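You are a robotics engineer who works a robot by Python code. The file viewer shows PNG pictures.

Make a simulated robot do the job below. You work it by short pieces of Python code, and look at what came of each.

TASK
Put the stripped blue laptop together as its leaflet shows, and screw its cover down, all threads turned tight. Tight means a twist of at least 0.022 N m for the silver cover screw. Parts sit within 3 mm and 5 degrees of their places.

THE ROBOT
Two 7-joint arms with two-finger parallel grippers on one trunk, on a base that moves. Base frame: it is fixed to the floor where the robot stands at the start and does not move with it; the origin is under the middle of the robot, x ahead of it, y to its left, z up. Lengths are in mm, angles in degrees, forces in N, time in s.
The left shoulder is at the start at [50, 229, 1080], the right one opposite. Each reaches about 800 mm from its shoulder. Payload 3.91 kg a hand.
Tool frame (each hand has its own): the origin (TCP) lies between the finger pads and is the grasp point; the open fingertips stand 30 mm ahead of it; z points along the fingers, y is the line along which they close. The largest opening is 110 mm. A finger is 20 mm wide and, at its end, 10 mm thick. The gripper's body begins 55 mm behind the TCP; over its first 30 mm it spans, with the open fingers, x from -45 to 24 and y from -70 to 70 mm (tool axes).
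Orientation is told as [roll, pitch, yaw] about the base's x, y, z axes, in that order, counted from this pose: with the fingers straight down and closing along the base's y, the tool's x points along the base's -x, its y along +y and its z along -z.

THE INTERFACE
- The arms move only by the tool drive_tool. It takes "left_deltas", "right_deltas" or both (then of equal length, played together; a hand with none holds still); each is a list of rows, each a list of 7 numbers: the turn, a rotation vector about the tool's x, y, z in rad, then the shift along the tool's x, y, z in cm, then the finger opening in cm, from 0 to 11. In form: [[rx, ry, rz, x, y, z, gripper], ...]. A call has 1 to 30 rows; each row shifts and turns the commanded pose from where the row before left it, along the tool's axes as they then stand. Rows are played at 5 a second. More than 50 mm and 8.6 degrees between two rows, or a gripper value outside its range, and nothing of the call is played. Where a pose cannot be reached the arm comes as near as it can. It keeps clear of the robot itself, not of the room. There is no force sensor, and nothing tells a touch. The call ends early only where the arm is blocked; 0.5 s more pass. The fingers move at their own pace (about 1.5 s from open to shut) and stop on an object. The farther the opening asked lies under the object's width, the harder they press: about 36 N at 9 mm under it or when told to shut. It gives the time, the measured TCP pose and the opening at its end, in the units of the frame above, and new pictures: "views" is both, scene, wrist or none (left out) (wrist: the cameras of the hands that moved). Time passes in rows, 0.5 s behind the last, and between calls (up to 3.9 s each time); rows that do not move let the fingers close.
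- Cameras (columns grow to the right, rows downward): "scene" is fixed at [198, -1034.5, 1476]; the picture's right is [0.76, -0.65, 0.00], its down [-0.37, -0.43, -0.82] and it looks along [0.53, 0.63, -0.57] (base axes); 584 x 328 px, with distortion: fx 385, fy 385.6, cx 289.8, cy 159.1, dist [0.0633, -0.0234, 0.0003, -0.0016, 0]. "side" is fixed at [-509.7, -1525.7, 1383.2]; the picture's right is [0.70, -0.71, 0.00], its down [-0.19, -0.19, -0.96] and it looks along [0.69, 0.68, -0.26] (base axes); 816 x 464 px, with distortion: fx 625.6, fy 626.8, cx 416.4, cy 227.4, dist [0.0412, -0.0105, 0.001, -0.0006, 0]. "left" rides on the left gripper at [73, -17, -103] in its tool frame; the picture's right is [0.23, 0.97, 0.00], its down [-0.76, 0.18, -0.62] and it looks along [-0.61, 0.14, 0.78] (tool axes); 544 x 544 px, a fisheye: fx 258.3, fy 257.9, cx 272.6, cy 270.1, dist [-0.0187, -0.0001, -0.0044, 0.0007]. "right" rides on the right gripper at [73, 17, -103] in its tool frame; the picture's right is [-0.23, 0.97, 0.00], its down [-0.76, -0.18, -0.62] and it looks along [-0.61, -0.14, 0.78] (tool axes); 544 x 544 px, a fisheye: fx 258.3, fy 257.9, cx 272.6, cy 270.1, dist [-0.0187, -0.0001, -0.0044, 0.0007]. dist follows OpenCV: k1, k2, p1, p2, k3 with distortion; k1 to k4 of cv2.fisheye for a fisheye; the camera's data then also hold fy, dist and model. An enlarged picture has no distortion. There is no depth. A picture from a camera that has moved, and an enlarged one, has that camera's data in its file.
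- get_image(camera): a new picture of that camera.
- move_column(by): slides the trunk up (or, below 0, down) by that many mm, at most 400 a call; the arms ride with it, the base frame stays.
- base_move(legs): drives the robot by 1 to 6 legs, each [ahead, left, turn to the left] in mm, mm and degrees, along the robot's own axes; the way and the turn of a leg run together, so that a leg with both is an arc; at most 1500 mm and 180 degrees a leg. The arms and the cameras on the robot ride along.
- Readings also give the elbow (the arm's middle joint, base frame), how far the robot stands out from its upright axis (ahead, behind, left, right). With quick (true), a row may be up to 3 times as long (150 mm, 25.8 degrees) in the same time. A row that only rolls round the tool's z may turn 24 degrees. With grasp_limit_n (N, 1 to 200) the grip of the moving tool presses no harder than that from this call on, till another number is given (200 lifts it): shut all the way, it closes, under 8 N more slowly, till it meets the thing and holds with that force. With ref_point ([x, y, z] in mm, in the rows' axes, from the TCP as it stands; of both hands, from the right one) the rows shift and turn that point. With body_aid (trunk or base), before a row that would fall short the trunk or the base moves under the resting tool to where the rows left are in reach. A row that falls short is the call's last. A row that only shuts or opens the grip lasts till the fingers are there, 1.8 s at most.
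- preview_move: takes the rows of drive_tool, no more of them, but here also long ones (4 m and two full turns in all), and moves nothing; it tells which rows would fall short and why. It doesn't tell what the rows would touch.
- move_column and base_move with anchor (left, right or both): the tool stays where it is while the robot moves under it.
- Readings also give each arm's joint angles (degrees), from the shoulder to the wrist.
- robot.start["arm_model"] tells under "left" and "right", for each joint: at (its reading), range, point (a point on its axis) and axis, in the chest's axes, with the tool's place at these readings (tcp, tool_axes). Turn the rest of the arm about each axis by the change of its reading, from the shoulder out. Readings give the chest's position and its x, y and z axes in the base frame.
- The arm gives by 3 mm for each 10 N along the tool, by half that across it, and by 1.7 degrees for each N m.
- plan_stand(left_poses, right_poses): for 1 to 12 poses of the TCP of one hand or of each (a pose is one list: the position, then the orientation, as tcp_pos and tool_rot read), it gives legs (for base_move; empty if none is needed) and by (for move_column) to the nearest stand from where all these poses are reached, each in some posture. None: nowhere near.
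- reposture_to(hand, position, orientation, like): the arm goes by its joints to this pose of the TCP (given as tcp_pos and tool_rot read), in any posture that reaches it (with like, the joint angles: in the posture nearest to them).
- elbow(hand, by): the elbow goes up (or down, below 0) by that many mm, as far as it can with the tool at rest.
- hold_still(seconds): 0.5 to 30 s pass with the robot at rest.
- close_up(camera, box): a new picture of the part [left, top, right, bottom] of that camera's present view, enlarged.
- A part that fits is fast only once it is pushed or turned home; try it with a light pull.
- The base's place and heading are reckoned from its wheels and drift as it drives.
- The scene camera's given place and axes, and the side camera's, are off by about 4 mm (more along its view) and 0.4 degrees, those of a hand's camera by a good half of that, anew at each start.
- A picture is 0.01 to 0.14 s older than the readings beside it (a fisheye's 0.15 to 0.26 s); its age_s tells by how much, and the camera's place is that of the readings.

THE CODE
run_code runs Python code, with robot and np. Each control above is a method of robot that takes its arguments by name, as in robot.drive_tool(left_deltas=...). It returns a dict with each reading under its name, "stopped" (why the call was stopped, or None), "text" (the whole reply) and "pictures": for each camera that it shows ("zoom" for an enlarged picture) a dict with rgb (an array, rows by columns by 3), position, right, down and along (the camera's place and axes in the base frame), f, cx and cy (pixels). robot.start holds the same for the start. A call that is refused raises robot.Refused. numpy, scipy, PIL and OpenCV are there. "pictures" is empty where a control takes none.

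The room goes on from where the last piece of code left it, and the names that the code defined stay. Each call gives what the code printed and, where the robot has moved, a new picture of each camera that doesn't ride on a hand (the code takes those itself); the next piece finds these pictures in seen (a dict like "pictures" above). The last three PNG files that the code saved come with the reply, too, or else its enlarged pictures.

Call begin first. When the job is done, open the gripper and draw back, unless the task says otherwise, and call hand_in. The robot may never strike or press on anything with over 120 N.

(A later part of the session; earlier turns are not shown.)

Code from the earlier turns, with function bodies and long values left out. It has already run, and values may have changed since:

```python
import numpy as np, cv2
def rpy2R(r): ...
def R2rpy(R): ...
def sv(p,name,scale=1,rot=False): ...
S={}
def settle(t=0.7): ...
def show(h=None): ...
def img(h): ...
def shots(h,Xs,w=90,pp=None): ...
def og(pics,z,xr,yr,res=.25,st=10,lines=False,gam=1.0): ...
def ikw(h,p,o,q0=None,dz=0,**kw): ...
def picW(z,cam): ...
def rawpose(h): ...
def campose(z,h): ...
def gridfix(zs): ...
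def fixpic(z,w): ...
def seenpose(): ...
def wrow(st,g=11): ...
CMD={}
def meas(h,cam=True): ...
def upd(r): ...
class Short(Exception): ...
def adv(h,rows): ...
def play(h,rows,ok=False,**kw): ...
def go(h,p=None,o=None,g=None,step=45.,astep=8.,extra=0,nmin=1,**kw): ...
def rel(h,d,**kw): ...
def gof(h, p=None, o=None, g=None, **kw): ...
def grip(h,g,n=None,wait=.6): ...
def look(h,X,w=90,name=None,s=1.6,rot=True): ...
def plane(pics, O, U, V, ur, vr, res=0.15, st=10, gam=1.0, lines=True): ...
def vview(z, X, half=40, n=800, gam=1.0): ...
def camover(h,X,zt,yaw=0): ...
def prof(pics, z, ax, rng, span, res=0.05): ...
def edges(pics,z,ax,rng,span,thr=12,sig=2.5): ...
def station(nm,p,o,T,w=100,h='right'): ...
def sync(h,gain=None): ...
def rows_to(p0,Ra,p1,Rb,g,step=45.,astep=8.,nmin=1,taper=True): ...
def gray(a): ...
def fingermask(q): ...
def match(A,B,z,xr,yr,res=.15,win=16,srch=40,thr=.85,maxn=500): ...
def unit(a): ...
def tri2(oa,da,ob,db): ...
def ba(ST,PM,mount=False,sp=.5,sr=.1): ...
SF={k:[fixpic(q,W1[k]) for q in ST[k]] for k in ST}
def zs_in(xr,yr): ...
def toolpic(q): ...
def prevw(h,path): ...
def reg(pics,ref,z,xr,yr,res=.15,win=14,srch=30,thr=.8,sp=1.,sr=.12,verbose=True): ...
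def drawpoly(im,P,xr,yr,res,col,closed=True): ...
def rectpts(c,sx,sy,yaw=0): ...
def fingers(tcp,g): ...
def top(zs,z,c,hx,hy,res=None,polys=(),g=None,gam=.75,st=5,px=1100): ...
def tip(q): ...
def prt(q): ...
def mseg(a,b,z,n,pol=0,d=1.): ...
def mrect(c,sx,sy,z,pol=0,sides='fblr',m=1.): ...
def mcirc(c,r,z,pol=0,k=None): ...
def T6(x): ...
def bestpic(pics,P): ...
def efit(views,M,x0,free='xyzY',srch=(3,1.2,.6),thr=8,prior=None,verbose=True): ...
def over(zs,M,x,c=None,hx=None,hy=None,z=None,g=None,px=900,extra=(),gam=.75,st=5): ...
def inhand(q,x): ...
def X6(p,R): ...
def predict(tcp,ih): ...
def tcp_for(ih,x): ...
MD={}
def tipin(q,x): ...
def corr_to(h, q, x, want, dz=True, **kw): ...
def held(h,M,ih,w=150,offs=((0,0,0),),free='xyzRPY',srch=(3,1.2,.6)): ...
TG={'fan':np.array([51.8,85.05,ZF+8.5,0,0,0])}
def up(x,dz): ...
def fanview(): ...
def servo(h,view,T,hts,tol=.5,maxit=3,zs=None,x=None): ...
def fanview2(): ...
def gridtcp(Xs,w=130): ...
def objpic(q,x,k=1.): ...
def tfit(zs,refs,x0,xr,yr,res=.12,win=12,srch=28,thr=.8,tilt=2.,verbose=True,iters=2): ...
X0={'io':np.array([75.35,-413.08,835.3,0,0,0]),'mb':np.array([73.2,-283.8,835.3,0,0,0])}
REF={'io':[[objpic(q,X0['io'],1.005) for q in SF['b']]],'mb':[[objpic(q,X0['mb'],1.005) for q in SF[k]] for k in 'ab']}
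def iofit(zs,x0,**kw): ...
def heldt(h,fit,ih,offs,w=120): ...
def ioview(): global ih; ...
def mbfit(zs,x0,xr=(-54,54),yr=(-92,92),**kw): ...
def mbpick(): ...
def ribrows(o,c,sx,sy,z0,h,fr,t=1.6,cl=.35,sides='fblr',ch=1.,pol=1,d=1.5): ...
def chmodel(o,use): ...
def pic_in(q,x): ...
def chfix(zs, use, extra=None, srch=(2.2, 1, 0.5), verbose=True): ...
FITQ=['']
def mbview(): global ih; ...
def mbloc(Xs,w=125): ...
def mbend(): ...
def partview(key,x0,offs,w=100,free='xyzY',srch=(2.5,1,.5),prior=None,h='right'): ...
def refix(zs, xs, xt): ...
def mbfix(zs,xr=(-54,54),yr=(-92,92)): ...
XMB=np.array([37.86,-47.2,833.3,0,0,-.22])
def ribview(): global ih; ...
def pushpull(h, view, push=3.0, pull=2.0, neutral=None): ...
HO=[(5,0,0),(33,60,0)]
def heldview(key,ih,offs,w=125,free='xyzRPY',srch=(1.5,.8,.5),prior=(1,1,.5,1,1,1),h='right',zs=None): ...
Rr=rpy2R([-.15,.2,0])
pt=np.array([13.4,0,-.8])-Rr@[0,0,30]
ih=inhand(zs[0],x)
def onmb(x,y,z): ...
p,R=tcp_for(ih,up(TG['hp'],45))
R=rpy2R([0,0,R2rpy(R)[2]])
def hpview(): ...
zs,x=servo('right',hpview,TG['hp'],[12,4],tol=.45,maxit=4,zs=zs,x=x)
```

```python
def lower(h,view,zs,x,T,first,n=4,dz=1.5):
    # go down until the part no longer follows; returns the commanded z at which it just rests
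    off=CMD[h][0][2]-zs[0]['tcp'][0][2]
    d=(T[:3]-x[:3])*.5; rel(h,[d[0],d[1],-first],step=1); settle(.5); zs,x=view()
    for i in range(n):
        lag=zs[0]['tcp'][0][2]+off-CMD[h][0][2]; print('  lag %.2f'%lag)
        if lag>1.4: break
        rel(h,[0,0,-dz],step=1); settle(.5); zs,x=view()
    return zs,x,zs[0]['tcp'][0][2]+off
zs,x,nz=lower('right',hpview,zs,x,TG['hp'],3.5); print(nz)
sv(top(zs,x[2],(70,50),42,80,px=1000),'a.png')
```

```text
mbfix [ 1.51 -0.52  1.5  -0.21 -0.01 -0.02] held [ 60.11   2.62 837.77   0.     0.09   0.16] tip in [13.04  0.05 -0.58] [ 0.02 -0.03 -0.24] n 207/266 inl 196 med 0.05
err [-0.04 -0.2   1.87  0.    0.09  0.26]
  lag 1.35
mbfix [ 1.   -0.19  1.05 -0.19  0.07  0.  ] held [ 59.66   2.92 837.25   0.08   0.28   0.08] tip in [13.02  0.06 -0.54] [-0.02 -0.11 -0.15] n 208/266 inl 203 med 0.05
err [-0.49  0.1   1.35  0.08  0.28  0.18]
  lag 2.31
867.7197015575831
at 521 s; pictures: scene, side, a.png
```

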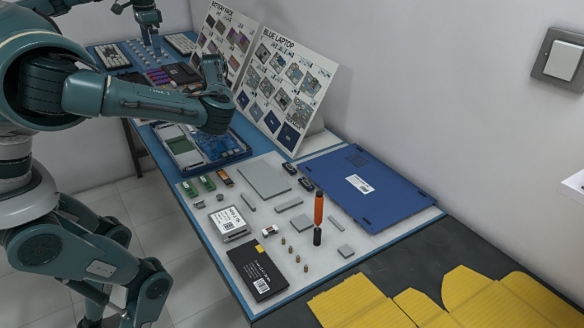

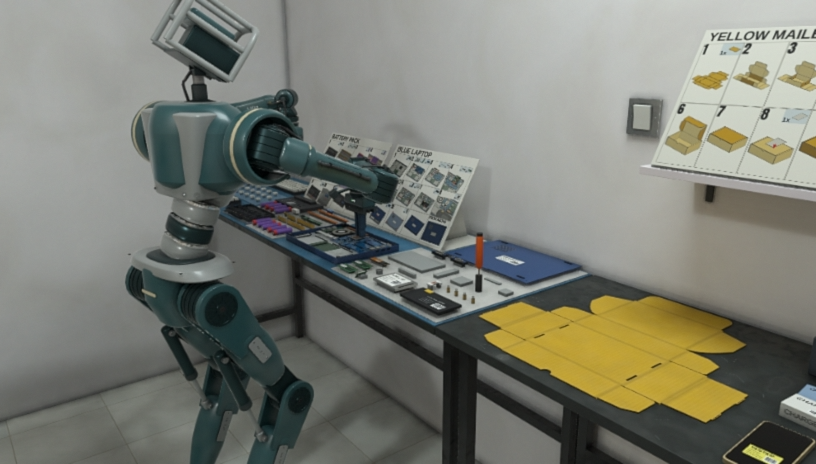

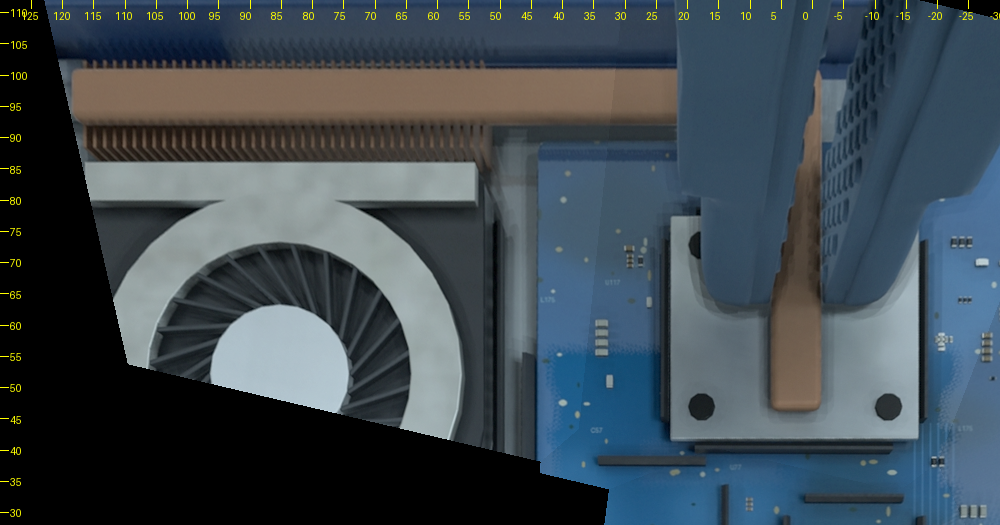

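```python
zs,x=pushpull('right',hpview,3,2,867.3)
sv(top(zs,x[2],(55,3),25,30,px=900,gam=.6),'a.png')
```

```text
mbfix [ 1.   -0.24  1.   -0.18  0.07  0.  ] held [ 59.7    2.91 837.11   0.11   0.23   0.14] tip in [12.99  0.04 -0.55] [ 0.   -0.15 -0.21] n 208/266 inl 197 med 0.05
err [-0.45  0.1   1.21  0.11  0.23  0.24]
 pushed 862.4071873547293 866.5094550917328
mbfix [ 1.   -0.24  1.06 -0.16  0.09  0.  ] held [ 59.67   2.9  837.2    0.13   0.26   0.07] tip in [13.01  0.06 -0.57] [-0.02 -0.08 -0.14] n 208/266 inl 199 med 0.05
err [-0.48  0.08  1.3   0.13  0.26  0.17]
 pulled 869.2999999999997 866.5759230452461
at 526 s; pictures: scene, side, a.png
```

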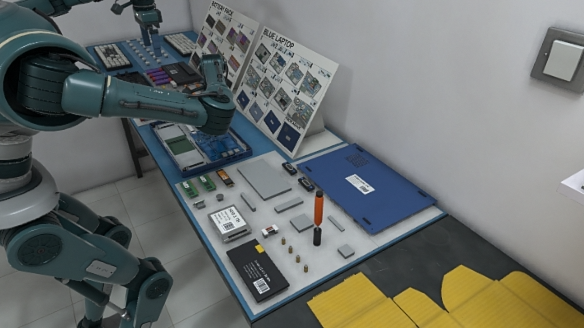

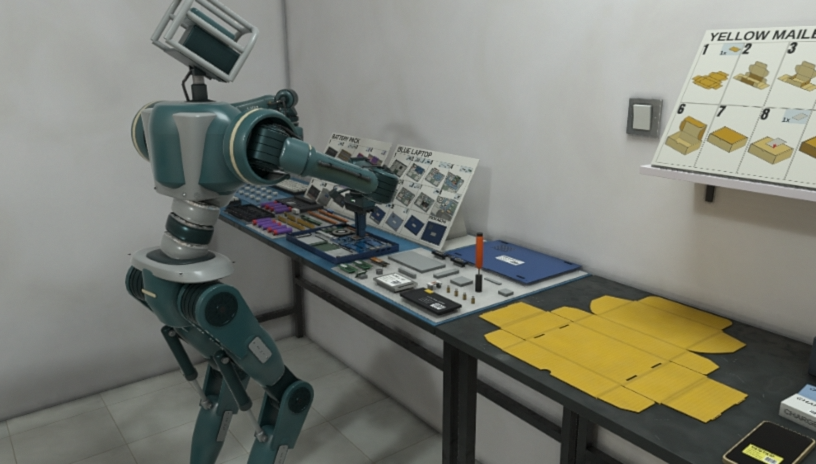

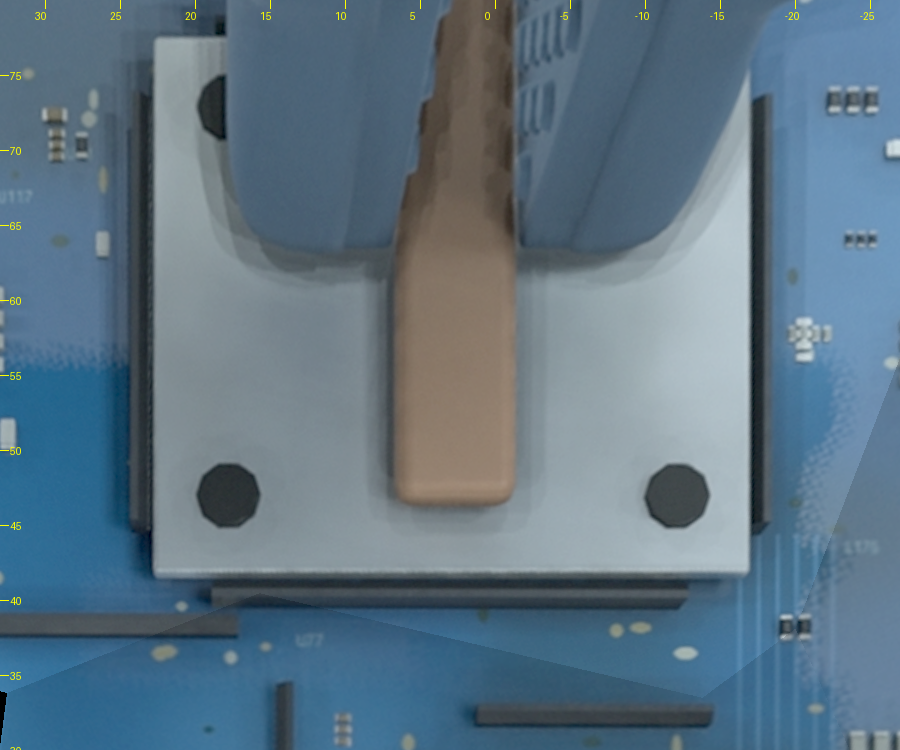

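```python
grip('right',18); rel('right',[0,0,30],step=6); gof('right',[60,-60,930],[0,0,0],76)
MBP={}
for nm,c,sx,sy,h in [('ram1',(32.2,-30.2),30,68,2.2),('ram2',(-4.8,-30.2),30,68,2.2),('ssd',(-38.9,-30.3),22,80,2.2),('wifi',(-14.8,73),30,22,2),('coin',(-15.8,39.9),20,20,2)]:
    out=[]
    for ref in REF['mb']:
        o=ref[0]['position']; M=ribrows(o-np.r_[c,0],(0,0),sx,sy,0,h,.8,t=1.2,ch=.7,d=.7)
        x=efit(ref,M,np.r_[c,0,0,0,0],'xy',(1,.5),verbose=False); out.append((np.round(x[:2],2),FITQ[0]))
    MBP[nm]=out[0][0]; print(nm,out)
for ref in REF['mb']: print(ref[0]['position'],edges(ref,0,0,(-55,52),(-45,-15),25),edges(ref,0,1,(-70,10),(25,40),25))
sv(og(SF['f'],835.3,(-135,5),(-315,-180),.12,5),'a.png')
for p in ([-113,-224,863],[-64,-224,863],[-14,-230,863],[70,-77,865],[-113,-290,863]): print([round(ikw('right',p,[0,0,0],dz=dz,margin=3)[1],1) for dz in(0,50,95)])
print(S['trunk travel left (down, up)'])
```

```text
ram1 [(array([ 32.1 , -29.82]), 'n 417/420 inl 390 med 0.04'), (array([ 32.05, -30.01]), 'n 418/420 inl 418 med 0.00')]
ram2 [(array([ -4.92, -29.85]), 'n 404/420 inl 337 med 0.04'), (array([ -4.96, -30.04]), 'n 416/420 inl 413 med 0.05')]
ssd [(array([-38.92, -29.88]), 'n 440/440 inl 379 med 0.05'), (array([-38.91, -30.06]), 'n 439/440 inl 439 med 0.00')]
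Traceback (most recent call last):
  File "code81", line 7, in <module>
    x=efit(ref,M,np.r_[c,0,0,0,0],'xy',(1,.5),verbose=False); out.append((np.round(x[:2],2),FITQ[0]))
ValueError: need at least one array to concatenate
at 532 s; pictures: scene, side
```

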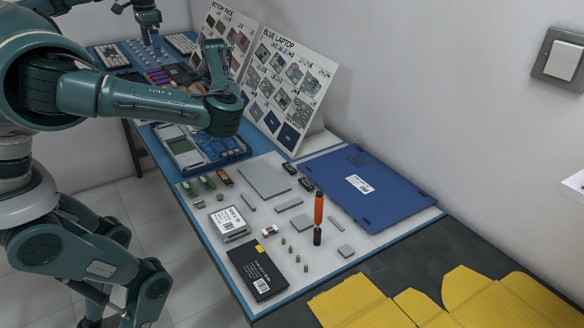

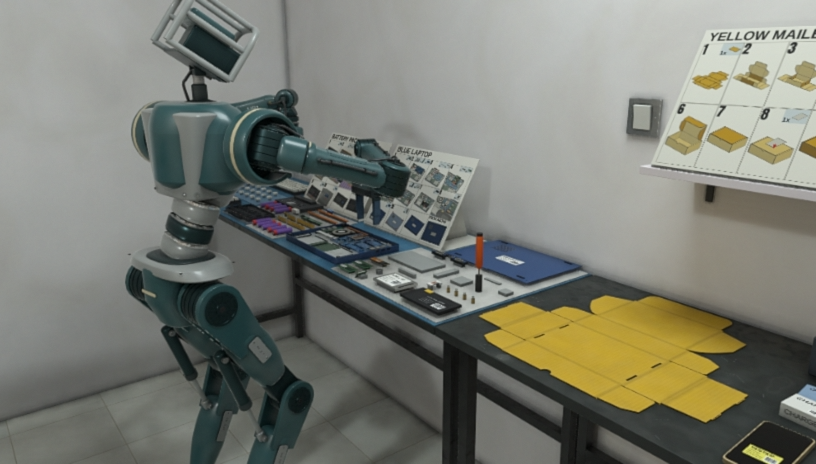

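```python
MBP={'ram1':(32.07,-29.95),'ram2':(-4.94,-29.95),'ssd':(-38.92,-29.98)}
ref=REF['mb'][0]
for nm,c,sx,sy,h in [('wifi',(-14.8,73),30,22,2),('coin',(-15.8,39.9),20,20,2)]:
    o=ref[0]['position']; M=ribrows(o-np.r_[c,0],(0,0),sx,sy,0,h,.8,t=1.2,ch=.7,d=.7)
    x=efit(ref,M,np.r_[c,0,0,0,0],'xy',(1,.5),verbose=False); MBP[nm]=x[:2]; print(nm,x[:2],FITQ[0])
for ref in REF['mb']: print(ref[0]['position'],edges(ref,0,0,(-55,52),(-45,-15),25),edges(ref,0,1,(-70,10),(25,40),25))
sv(og(SF['f'],835.3,(-135,5),(-315,-180),.12,5),'a.png')
for p in ([-113,-224,863],[-64,-224,863],[-14,-230,863],[70,-77,865],[-113,-290,863]): print([round(ikw('right',p,[0,0,0],dz=dz,margin=3)[1],1) for dz in(0,50,95)])
print(S['trunk travel left (down, up)'])
```

```text
wifi [-14.939  73.119] n 180/212 inl 156 med 0.03
coin [-15.915  40.12 ] n 125/160 inl 108 med 0.04
[-26.884  68.209 220.953] [(-53.75, 149), (-51.65, -194), (-50.3, 253), (-27.5, -245), (-26.4, 158), (-21.45, -177), (-20.85, -87), (-20.3, 254), (-11.35, 25), (-11.0, -30), (-10.55, 26), (-10.2, -32), (-9.5, -36), (10.5, -152), (12.05, 89), (15.6, -153), (16.0, 86), (16.5, -90), (17.0, 206), (43.9, -32), (47.5, -150), (48.0, 60), (49.4, 88)] [(-66.7, -107), (-65.05, -48), (-64.35, 108), (-28.9, -25), (4.1, -162), (4.6, 61), (5.1, -108), (6.15, 103)]
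[-17.375 -87.763 221.235] [(-53.95, -73), (-51.8, -70), (-50.3, 78), (-27.65, -99), (-26.35, 47), (-21.5, -70), (-20.35, 86), (-13.75, 36), (-13.35, -36), (-12.95, 35), (-12.55, -36), (-12.15, 37), (-11.8, -32), (-11.45, 31), (-11.05, -41), (-10.65, 39), (-10.25, -36), (-9.9, 41), (-9.55, -44), (10.4, -66), (11.9, 39), (15.5, -66), (16.35, -33), (16.9, 80), (43.85, -28), (47.45, -80), (47.9, 52), (49.25, 56)] [(-65.6, -71), (-64.8, -40), (-64.25, 92), (-52.9, 29), (4.45, -92), (5.0, 45), (6.45, 73)]
[np.float64(0.0), np.float64(0.0), np.float64(0.0)]
[np.float64(0.0), np.float64(0.0), np.float64(0.0)]
[np.float64(0.0), np.float64(0.0), np.float64(0.0)]
[np.float64(0.0), np.float64(0.0), np.float64(0.0)]
[np.float64(0.0), np.float64(0.0), np.float64(0.0)]
[-396.0, 107.0]
at 532 s; pictures: a.png
```

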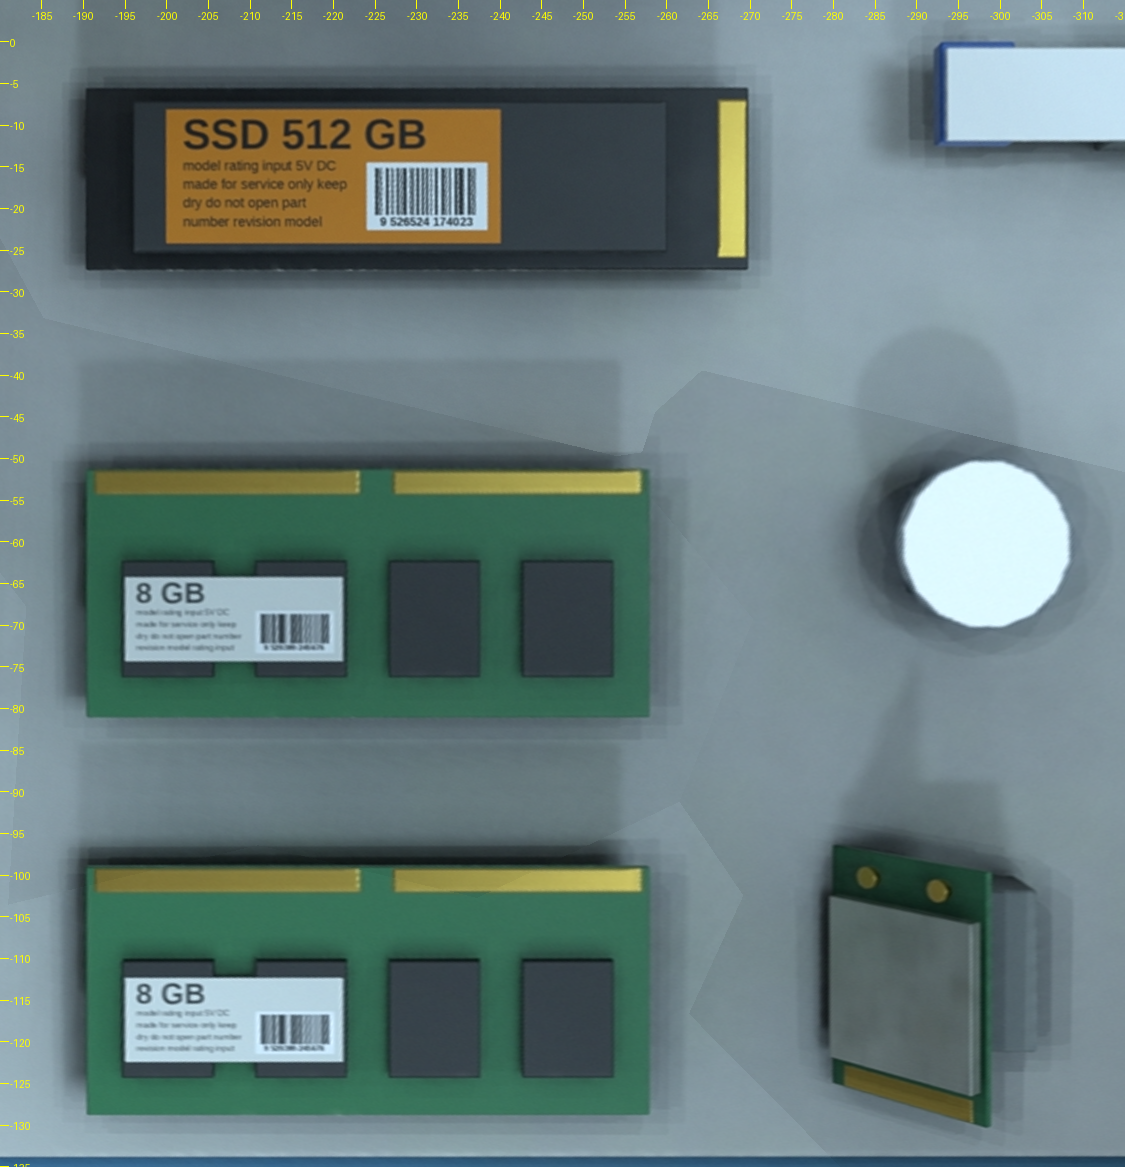

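```python
X0['ssd']=np.array([-16.4,-230.1,834.9,0,0,0]); X0['ramA']=np.array([-66.2,-224.2,835.3,0,0,0]); X0['ramB']=np.array([-113.8,-224.2,835.3,0,0,0])
o_=[objpic(q,X0['ssd'],1.005) for q in SF['f']]
print(edges(o_,0,0,(-13,13),(-35,-31),20),edges(o_,0,1,(-42,42),(-9,-8.2),20),edges(o_,1.9,0,(-10,10),(8,9.5),20),edges(o_,1.9,1,(-42,42),(7.2,7.9),20))
o_=[objpic(q,X0['ramA'],1.005) for q in SF['f']]
print(edges(o_,0,0,(-17,17),(-31.8,-30.4),20),edges(o_,0,1,(-36,36),(6,10),20),edges(o_,1.4,0,(-12,8),(-28,-20),20),edges(o_,1.4,1,(-32,32),(-8,-7.6),20),edges(o_,1.4,0,(-12,8),(14.2,15.5),20))
gof('right',[-16.4,-230.1,880],[0,0,0],86); show('right')
zs=shots('right',[[-16,-230,835]],160)
sv(top(zs,834.5,(-16,-230),22,58,g=86,px=1100),'a.png')
```

```text
[(-12.2, -34), (-10.95, -86), (-10.6, 35), (11.1, 118), (12.55, 23)] [(-41.35, -21), (-39.95, -142), (-39.5, 281), (-36.35, -284), (34.3, -60), (40.15, 99), (41.2, 20)] [(-8.85, 45), (-8.0, 164), (-1.5, -65), (-1.15, 23), (-0.85, -23), (-0.55, 68), (3.35, -188), (3.9, 187), (4.75, -116), (5.4, 25), (6.35, -94), (6.8, 175), (8.1, -153), (8.95, -52)] [(-39.65, -159), (-39.2, 247), (-36.15, -219), (-29.7, 39), (-9.9, 144), (30.15, -147), (34.0, -48), (39.85, 46), (40.65, 34), (41.7, 37)]
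[(-14.95, -80), (12.15, 166), (12.8, -25), (14.7, -185), (15.15, 72), (16.8, 50)] [(-33.9, -41), (34.0, -76), (35.15, 43)] [(-9.95, -56), (3.75, -46), (4.2, 53)] [(-29.45, -50), (-18.65, -46), (-18.15, 36), (-13.45, -44), (-2.7, -35), (-2.15, 38), (2.45, -52), (3.05, 274), (29.2, -317), (29.75, 56)] [(-8.0, 320), (2.1, -328), (2.65, 22)]
right [ -18.1 -230.8  879.7] [-0.2 -0.1 -0.1] open 86.4 J [ 54  71 -71 123  72 -84  65] elb z 1110 t 534.8
at 535 s; pictures: scene, side, a.png
```

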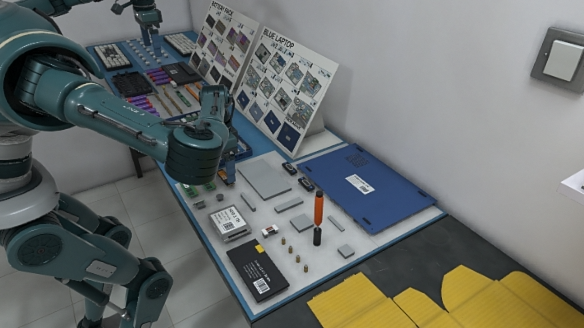

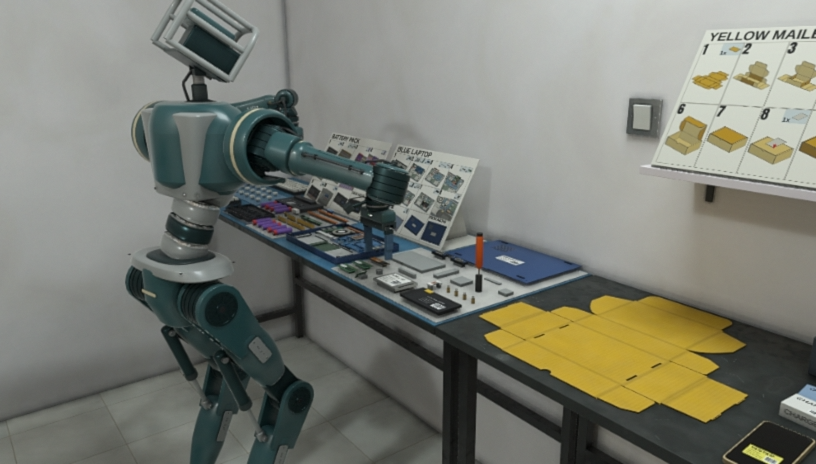

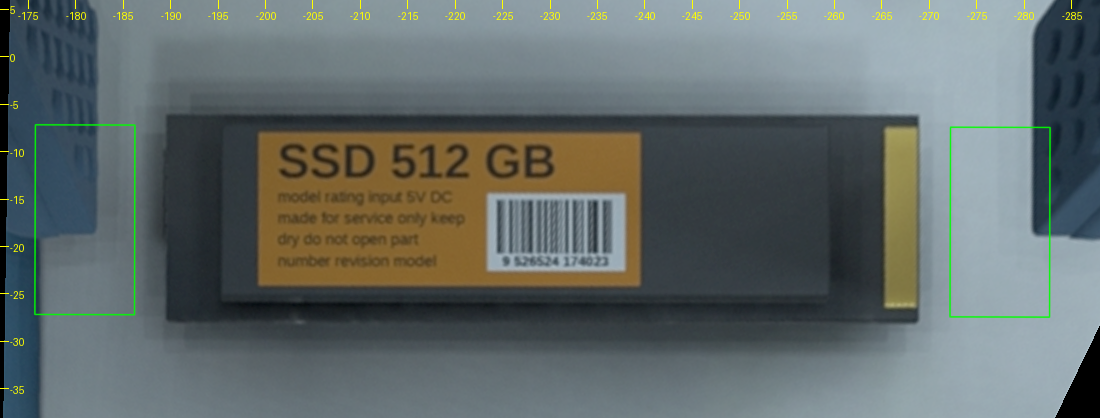

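```python
MD['ssd']=np.vstack([mrect((0,0),22,80,0,1,'blr'),mrect((.05,10.1),16.1,40.05,1.9,-1),mseg((-8.5,-36.3),(8.5,-36.3),0,(0,1),-1,.5)])
MD['ram']=np.vstack([mrect((0,0),29.8,67.9,0,0,'lr'),mseg((14.7,2),(14.7,32),0,(1,0),-1),mseg((14.7,-4),(14.7,-32),0,(1,0),-1),mseg((12.15,2),(12.15,32),0,(-1,0),-1),mseg((12.15,-4),(12.15,-32),0,(-1,0),-1),mrect((-2.95,16.1),10.1,26.15,1.4,-1,d=1.) if 0 else mrect((-2.95,16.1),10.1,26.15,1.4,-1),mrect((-3,-23.95),14,11,1.4,1,'b'),mrect((-3,-7.9),14,11,1.4,1,'b')])
def fine_z(h,view,zs,x,want,tol=.45,maxit=4,xytol=.8):
    for i in range(maxit):
        t=tipin(zs[0],x)
        if abs(t[2]-want[2])<tol and np.abs(t[:2]-want[:2]).max()<xytol: break
        corr_to(h,zs[0],x,want,step=2.5); zs,x=view(x)
    return zs,x
ZV=lambda key,w=160:(lambda x:partview(key,x,[(0,0,0)],w,srch=(2.5,1,.5)))
zs,x=ZV('ssd')(X0['ssd'])
corr_to('right',zs[0],x,[0,0,4],step=4); zs,x=ZV('ssd')(x)
zs,x=fine_z('right',ZV('ssd'),zs,x,np.array([0,0,-2.2]))
print(grip('right',65,10,wait=1.2)); zs,x=ZV('ssd')(x); ih=inhand(zs[0],x)
rel('right',[0,0,10],step=2); rel('right',[0,0,25],step=10); settle(.6)
zs,x=heldview('ssd',ih,[(0,0,0)],160); ih=inhand(zs[0],x)
sv(over(zs,MD['ssd'],x,px=1000),'a.png')
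```

```text
fit [ -16.46 -229.39  833.33    0.      0.     -0.04] n 255/256 inl 247 med 0.01
  tip in [-0.79  0.24 16.65] [-0.02 -0.05 -0.11] n 255/256 inl 247 med 0.01
shift [  0.79  -0.24 -12.65]
fit [ -15.99 -229.73  834.08    0.      0.      0.04] n 256/256 inl 246 med 0.01
  tip in [ 0.17 -0.22  2.87] [-0.02 -0.04 -0.1 ] n 256/256 inl 246 med 0.01
shift [-0.17  0.22 -5.07]
fit [ -17.25 -229.07  833.34    0.      0.      0.06] n 251/256 inl 251 med 0.00
  tip in [-0.08 -0.19 -2.19] [-0.03  0.05 -0.12] n 251/256 inl 251 med 0.00
79.5
fit [ -17.18 -229.52  833.22    0.      0.     -0.14] n 243/256 inl 243 med 0.00
  tip in [-0.04  0.24 -2.05] [-0.04  0.04  0.07] n 243/256 inl 243 med 0.00
held [ -16.34 -230.24  869.64    0.3    -0.17   -0.12] tip in [-0.05  0.27 -2.08] [-0.44  0.16 -0.09] n 256/256 inl 256 med 0.03
at 544 s; pictures: scene, side, a.png
```

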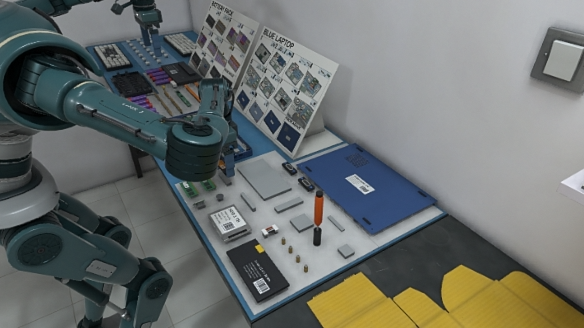

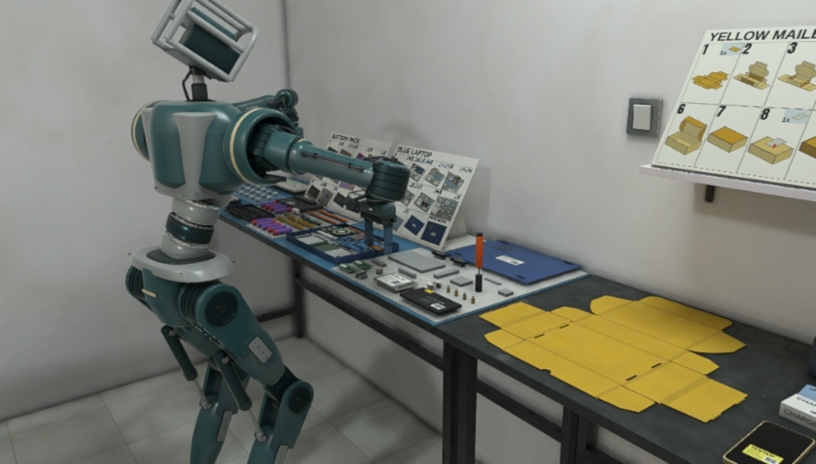

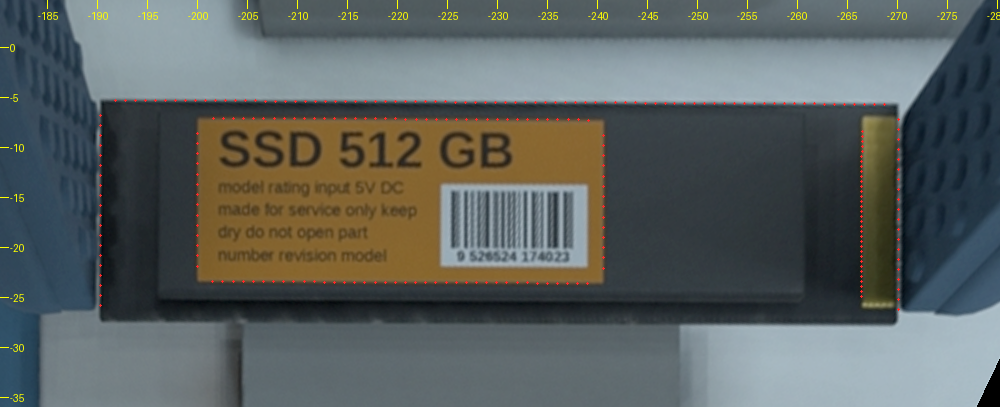

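```python
def mkview(key,T,offs,w,mbs,wmb=130,xr=(-54,54),yr=(-92,92),prior=(.5,.5,.2,.4,.4,.5),free='xyzRPY'):
    def view():
        pp=img('right'); p,R=T6(predict(pp['tcp'],ih))
        zs=shots('right',[p+R@np.array(o,float) for o in offs],w,pp)+shots('right',[[*m,833] for m in mbs],wmb,pp)
        zs=mbfix(zs,xr,yr); x=efit(zs[:len(offs)],MD[key],predict(zs[0]['tcp'],ih),free,(1.2,.6),prior=prior,verbose=False)
        print('err',np.round(x-T,2),'tip in',np.round(tipin(zs[0],x),2),FITQ[0]); return zs,x
    return view
def carry(T,ht=38,ht2=9,level=True):
    p,R=tcp_for(ih,up(T,ht)); 
    if level: R=rpy2R([0,0,R2rpy(R)[2]])
    go('right',p,R,step=30); gof('right',p-[0,0,ht-ht2],R,step=8); show('right')
TG['ssd']=onmb(*MBP['ssd'],1.2)
carry(TG['ssd'])
V=mkview('ssd',TG['ssd'],[(0,0,0)],160,[(30,-50),(30,-100)])
zs,x=V(); zs,x=servo('right',V,TG['ssd'],[3.6],tol=.35,maxit=6,zs=zs,x=x)
sv(top(zs,835.3,T6(TG['ssd'])[0],22,52,px=1200),'a.png')
```

```text
right [ -1.3 -78.3 870.4] [-0.1 -0.1 -0.5] open 79.5 J [ 60  41 -75 111  67 -92  80] elb z 1055 t 549.1
mbfix [ 1.21  0.32  0.69 -0.01  0.14  0.  ] err [ 1.78 -0.01  8.84  0.34  0.14 -0.26] tip in [ 0.03  0.29 -2.15] n 231/256 inl 227 med 0.01
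mbfix [ 1.23 -0.03 -0.18  0.07  0.11 -0.08] err [ 0.11  1.1   3.61  0.3   0.22 -0.26] tip in [ 0.04  0.29 -2.15] n 244/256 inl 238 med 0.05
mbfix [ 0.88  0.03 -0.12 -0.08 -0.   -0.03] err [-0.38  0.18  3.6   0.24  0.18 -0.27] tip in [ 0.06  0.28 -2.19] n 246/256 inl 231 med 0.03
mbfix [0.27 0.26 0.13 0.03 0.03 0.07] err [ 0.5  -0.36  3.63  0.26  0.24 -0.3 ] tip in [ 0.06  0.28 -2.19] n 244/256 inl 233 med 0.04
mbfix [ 1.43  0.61  0.77  0.01 -0.01 -0.01] err [-0.39  0.13  3.57  0.26  0.22 -0.27] tip in [ 0.06  0.28 -2.18] n 247/256 inl 229 med 0.04
mbfix [ 1.52  0.65  0.73 -0.05 -0.05 -0.01] err [-0.3   0.18  3.55  0.21  0.19 -0.28] tip in [ 0.06  0.28 -2.19] n 246/256 inl 232 med 0.03
at 555 s; pictures: scene, side, a.png
```

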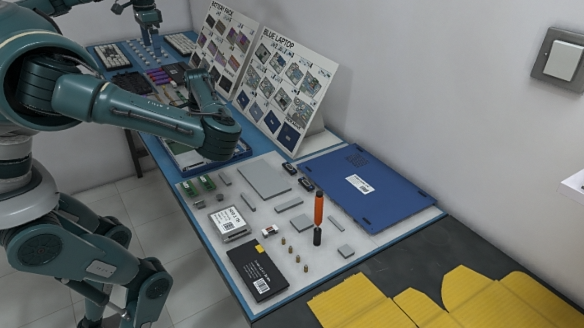

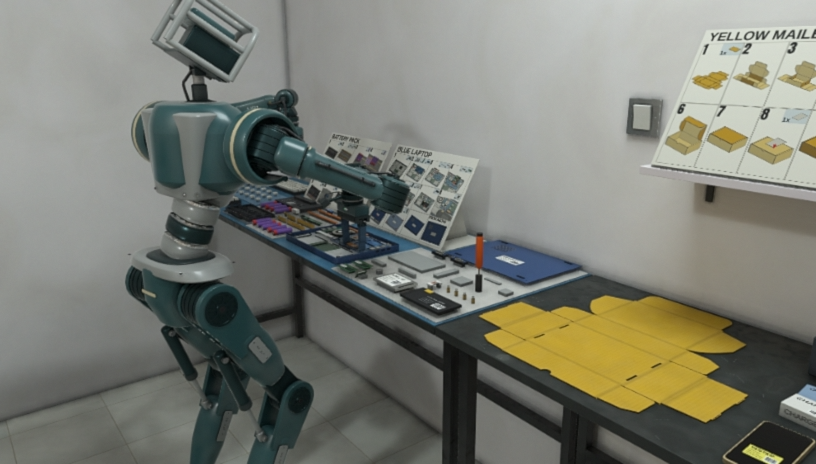

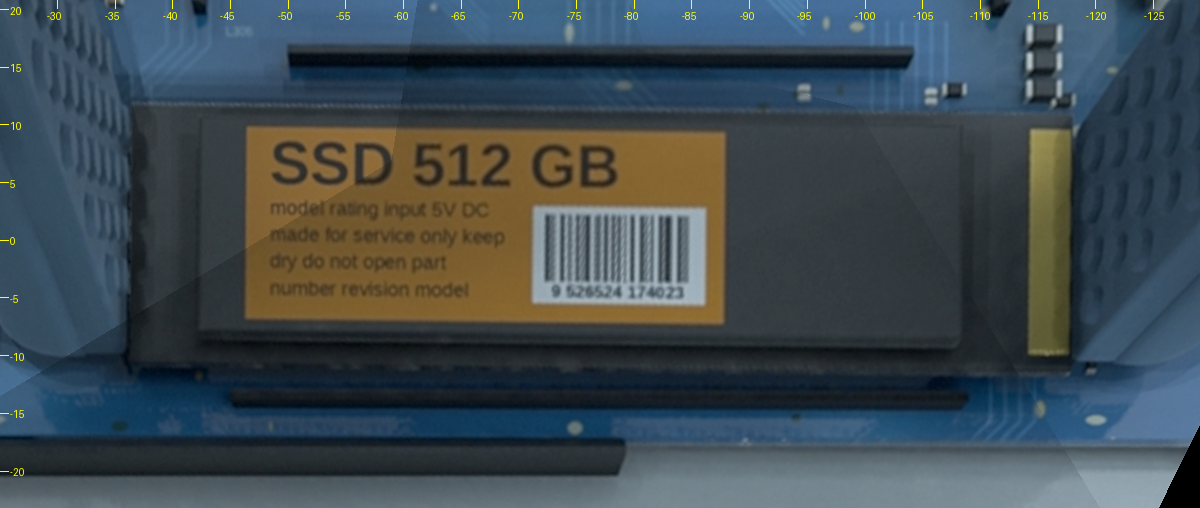

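```python
rel('right',[0.1,0,-1.3],step=1); settle(.5); zs,x=V()
grip('right',84.5); rel('right',[0,0,12],step=3); settle(.5)
def placed(key,T,offs,w,mbs,wmb=130,srch=(2,1,.5),**kw):
    pp=img('right'); p,R=T6(T)
    zs=shots('right',[p+R@np.array(o,float) for o in offs],w,pp)+shots('right',[[*m,833] for m in mbs],wmb,pp)
    zs=mbfix(zs,**kw); x=efit(zs[:len(offs)],MD[key],T,'xyzRPY',srch,prior=(3,3,1.5,2,2,3),verbose=False)
    print('PLACED err',np.round(x-T,2),FITQ[0]); return zs,x
zs,x=placed('ssd',TG['ssd'],[(0,0,0)],150,[(30,-50),(30,-100)])
sv(top(zs,835,T6(TG['ssd'])[0],22,52,px=1200),'a.png')
```

```text
mbfix [ 0.34  0.14 -0.24 -0.03  0.04  0.04] err [-0.3   0.11  2.48  0.21 -0.08 -0.11] tip in [-0.03  0.27 -2.18] n 237/256 inl 180 med 0.06
mbfix [ 0.49  0.73 -0.49 -0.15  0.11 -0.01] PLACED err [-0.05  0.16 -0.07  0.57 -3.76  0.24] n 178/256 inl 167 med 0.03
at 559 s; pictures: scene, side, a.png
```

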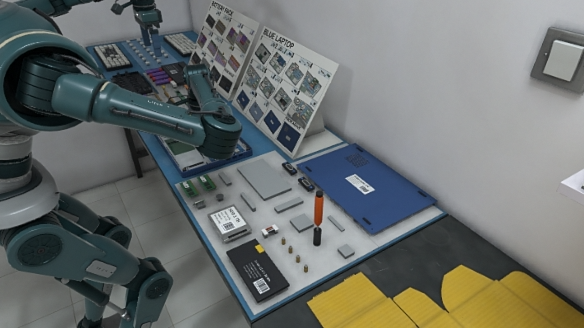

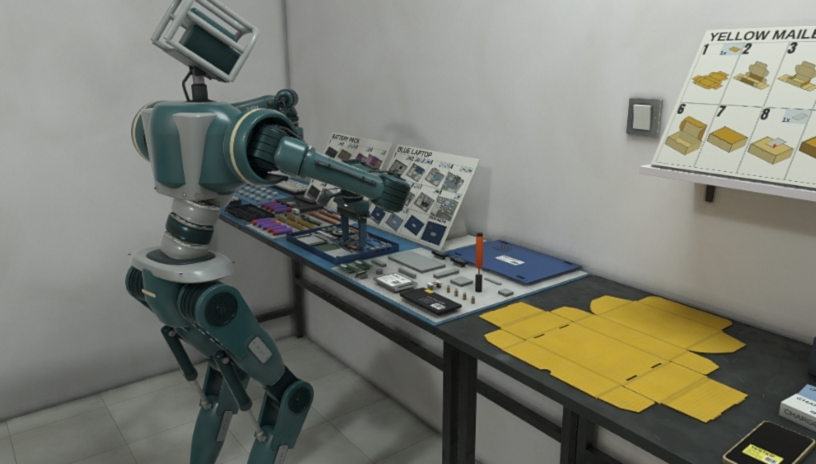

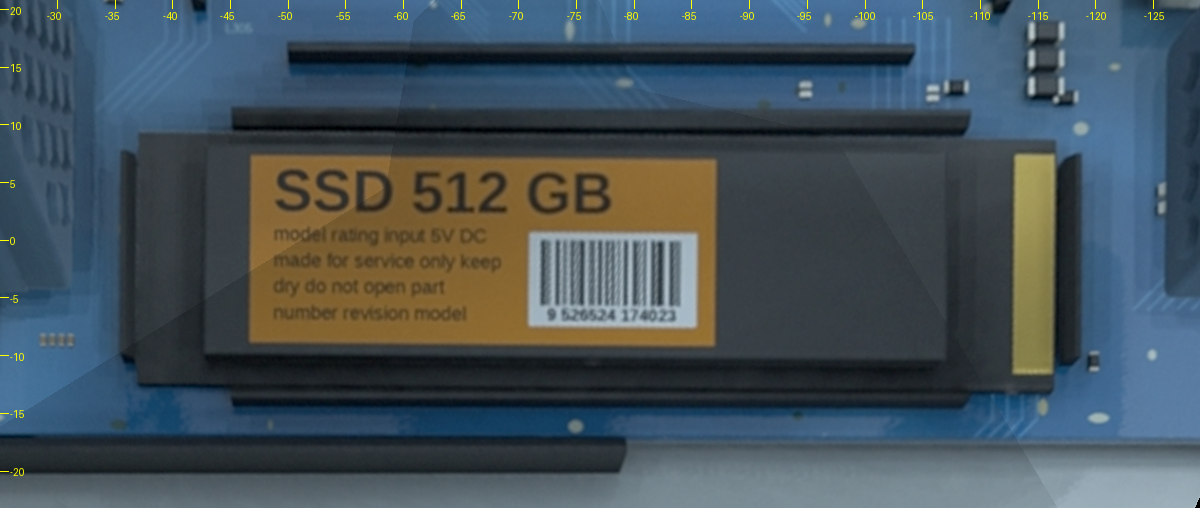

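```python
def press(zs,X,depth=5.,fixf=None,lift=14):
    # X: top surface point in the frame of zs; closed fingertips push `depth` mm past the touch
    off=zs[0]['tcp'][0]-CMD['right'][0]
    grip('right',0,10,wait=.3)
    X=np.array(X,float); go('right',X+[0,0,33]-off,step=6); go('right',X+[0,0,29.4-depth]-off,step=1.2); settle(.8)
    if fixf: q=fixf(); print('pressed: tip',np.round(tip(q[0]),2),'cmd tip z %.2f'%(CMD['right'][0][2]+off[2]-30))
    go('right',X+[0,0,30+lift]-off,step=4)
press(zs,TG['ssd'][:3]+[0,0,1.9],5,lambda:mbfix(shots('right',[[25,-40,833],[25,-115,833]],120)))
grip('right',84.5)
zs,x=placed('ssd',TG['ssd'],[(0,0,0)],150,[(30,-50),(30,-100)],srch=(1,.5))
sv(over(zs,MD['ssd'],x,px=1200),'a.png')
```

```text
Traceback (most recent call last):
  File "code87", line 8, in <module>
    press(zs,TG['ssd'][:3]+[0,0,1.9],5,lambda:mbfix(shots('right',[[25,-40,833],[25,-115,833]],120)))
    ~~~~~^^^^^^^^^^^^^^^^^^^^^^^^^^^^^^^^^^^^^^^^^^^^^^^^^^^^^^^^^^^^^^^^^^^^^^^^^^^^^^^^^^^^^^^^^^^^
  File "code87", line 4, in press
    grip('right',0,10,wait=.3)
    ~~~~^^^^^^^^^^^^^^^^^^^^^^
  File "code23", line 1, in settle
    def settle(t=0.7): return upd(robot.hold_still(seconds=t))
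                                  ~~~~~~~~~~~~~~~~^^^^^^^^^^^
Refused: 0.3 is not a number from 0.5 to 30
at 565 s; pictures: scene, side
```

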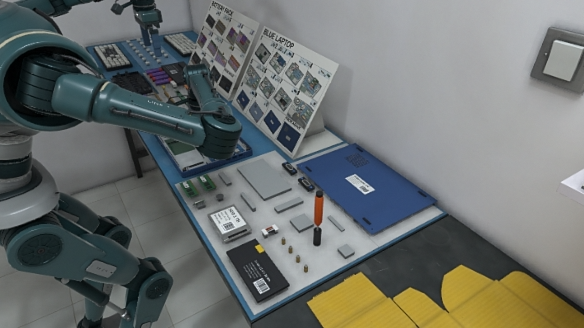

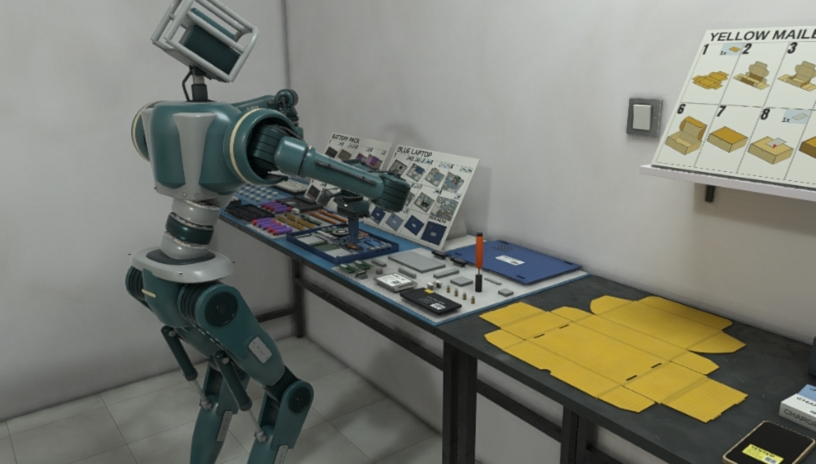

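```python
def settle(t=0.7): return upd(robot.hold_still(seconds=max(t,.5)))
press(zs,TG['ssd'][:3]+[0,0,1.9],5,lambda:mbfix(shots('right',[[25,-40,833],[25,-115,833]],120)))
grip('right',84.5)
zs,x=placed('ssd',TG['ssd'],[(0,0,0)],150,[(30,-50),(30,-100)],srch=(1,.5))
sv(over(zs,MD['ssd'],x,px=1200),'a.png')
```

```text
mbfix [ 0.68  0.93 -0.01 -0.07  0.09  0.04] pressed: tip [ -1.3  -76.88 835.32] cmd tip z 830.80
mbfix [ 0.96 -0.37  0.2  -0.03 -0.02 -0.03] PLACED err [ 0.21 -0.06 -0.41 -0.19 -2.1   0.46] n 209/256 inl 160 med 0.09
at 573 s; pictures: scene, side, a.png
```

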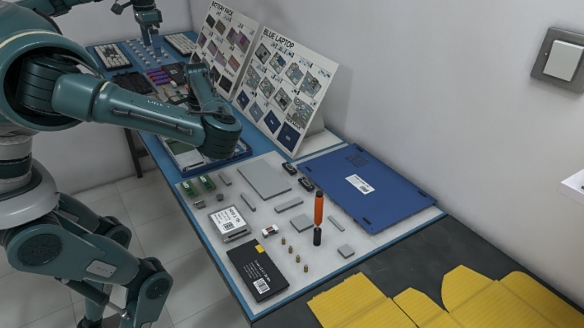

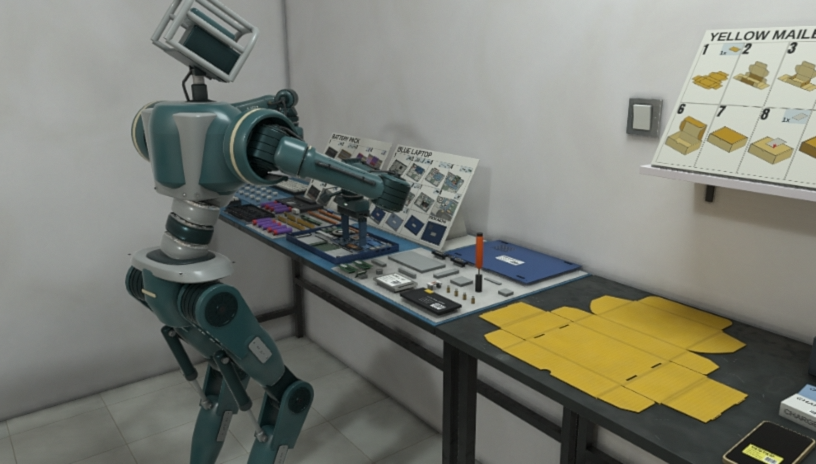

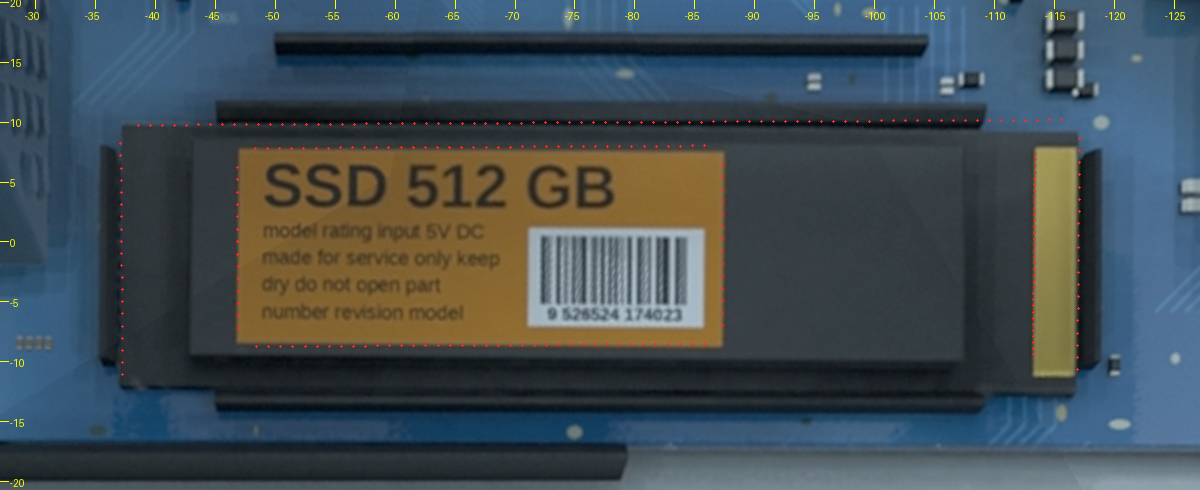

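```python
def pick(key,x0,g_open,want,g_close,force,w=150,yaw=0,offs=((0,0,0),),hover=15,lift=35,free='xyzY'):
    global ih
    view=lambda x:partview(key,x,offs,w,free,srch=(2.5,1,.5))
    want=np.array(want,float); P=T6(x0)[0]+T6(x0)[1]@want
    go('right',[P[0],P[1],900],[0,0,x0[5]+yaw],g_open); gof('right',[P[0],P[1],x0[2]+30+hover],step=8); show('right')
    zs,x=view(x0)
    corr_to('right',zs[0],x,[want[0],want[1],4],step=4); zs,x=view(x)
    zs,x=fine_z('right',view,zs,x,want)
    print('grip',grip('right',g_close,force,wait=1.2)); zs,x=view(x); ih=inhand(zs[0],x)
    rel('right',[0,0,10],step=2); rel('right',[0,0,lift-10],step=10); settle(.6)
    zs,x=heldview(key,ih,offs,w); ih=inhand(zs[0],x)
    return zs,x
rel('right',[0,0,20])
print(efit(SF['f'],MD['ram'],X0['ramA']))
zs,x=pick('ram',X0['ramA'],74,[0,0,-2.1],55,10)
sv(over(zs,MD['ram'],x,px=1000),'a.png')
```

```text
fit [ -66.29 -224.12  834.07    0.      0.      0.  ] n 252/252 inl 252 med 0.04
[ -66.285 -224.116  834.07     0.       0.       0.003]
right [ -65.5 -223.8  879.7] [-0.4 -0.2 -0.1] open 74.1 J [ 52  74 -73 133  69 -83  72] elb z 1116 t 577.7
fit [ -66.76 -224.32  833.85    0.      0.     -0.03] n 252/252 inl 251 med 0.07
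  tip in [-0.1   0.09 15.97] [-0.31 -0.18 -0.13] n 252/252 inl 251 med 0.07
shift [  0.1   -0.09 -11.97]
fit [ -65.35 -222.38  833.32    0.      0.      0.04] n 252/252 inl 250 med 0.10
  tip in [-0.55 -0.36  4.46] [-0.3  -0.14 -0.12] n 252/252 inl 250 med 0.10
shift [ 0.55  0.36 -6.56]
fit [ -66.08 -223.59  833.75    0.      0.      0.05] n 252/252 inl 225 med 0.10
  tip in [ 0.78 -0.23 -2.08] [-0.23 -0.15 -0.14] n 252/252 inl 225 med 0.10
grip 67.6
fit [ -66.36 -224.03  834.34    0.      0.     -0.09] n 249/252 inl 217 med 0.09
  tip in [ 1.18  0.23 -2.66] [-0.23 -0.16 -0.  ] n 249/252 inl 217 med 0.09
held [ -65.18 -225.03  869.2     0.25    0.75    0.06] tip in [ 1.    0.22 -2.21] [-0.54 -0.9  -0.22] n 243/252 inl 196 med 0.05
at 587 s; pictures: scene, side, a.png
```

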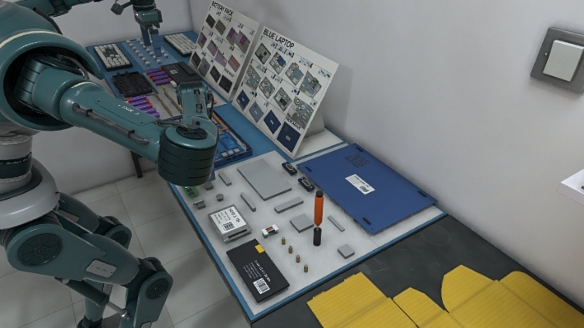

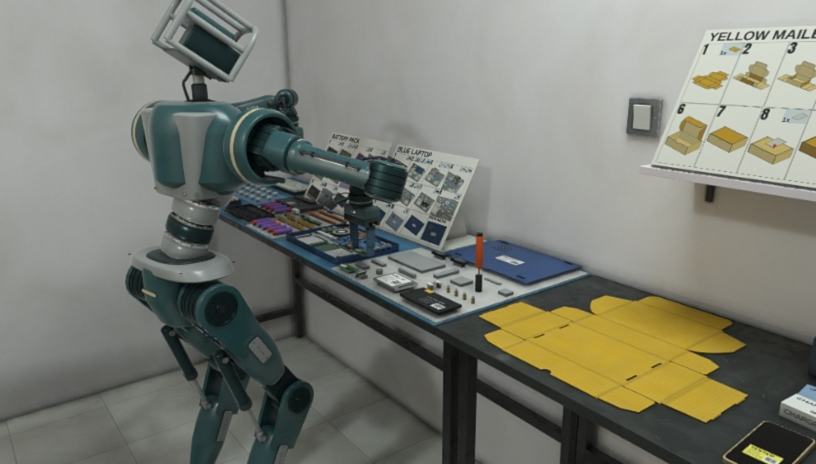

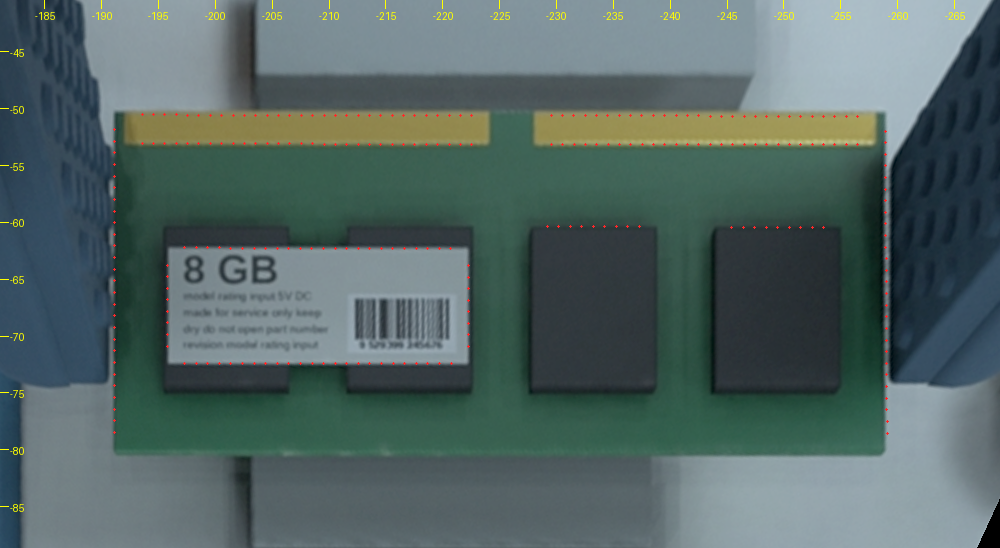

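```python
MD['ram']=np.vstack([mrect((0,0),29.8,67.9,0,0,'lr'),mseg((12.15,2),(12.15,32),0,(-1,0),-1),mseg((12.15,-4),(12.15,-32),0,(-1,0),-1),mrect((-2.95,16.1),10.1,26.15,1.4,-1),mrect((-3,-23.95),14,11,1.4,1,'b'),mrect((-3,-7.9),14,11,1.4,1,'b')])
TG['ram1']=onmb(*MBP['ram1'],1.3)
carry(TG['ram1'])
V=mkview('ram',TG['ram1'],[(0,0,0)],150,[(35,-50),(35,-100)],prior=(.5,.5,.2,.3,.15,.5))
zs,x=V(); zs,x=servo('right',V,TG['ram1'],[3.6],tol=.4,maxit=6,zs=zs,x=x)
rel('right',[0,0,-1.2],step=1); settle(.5); zs,x=V()
sv(top(zs,835.3,T6(TG['ram1'])[0],24,48,px=1000),'a.png')
```

```text
right [ 69.4 -75.9 871.1] [ 0.   0.  -0.6] open 67.6 J [ 63  37 -74  95  69 -91  69] elb z 1064 t 591.3
mbfix [ 0.98  0.77 -0.52 -0.14  0.02  0.1 ] err [ 0.5   1.56  9.15  0.44  0.95 -0.17] tip in [ 0.97  0.22 -2.13] n 181/194 inl 166 med 0.04
mbfix [ 0.64  1.85  1.   -0.14  0.21 -0.04] err [ 0.27 -0.26  3.73  0.42  1.1  -0.16] tip in [ 0.97  0.23 -2.13] n 180/194 inl 166 med 0.04
mbfix [ 0.96  0.48 -0.21 -0.13  0.2  -0.02] err [ 0.29 -0.32  2.65  0.48  1.15 -0.14] tip in [ 0.98  0.21 -2.15] n 180/194 inl 171 med 0.04
at 594 s; pictures: scene, side, a.png
```

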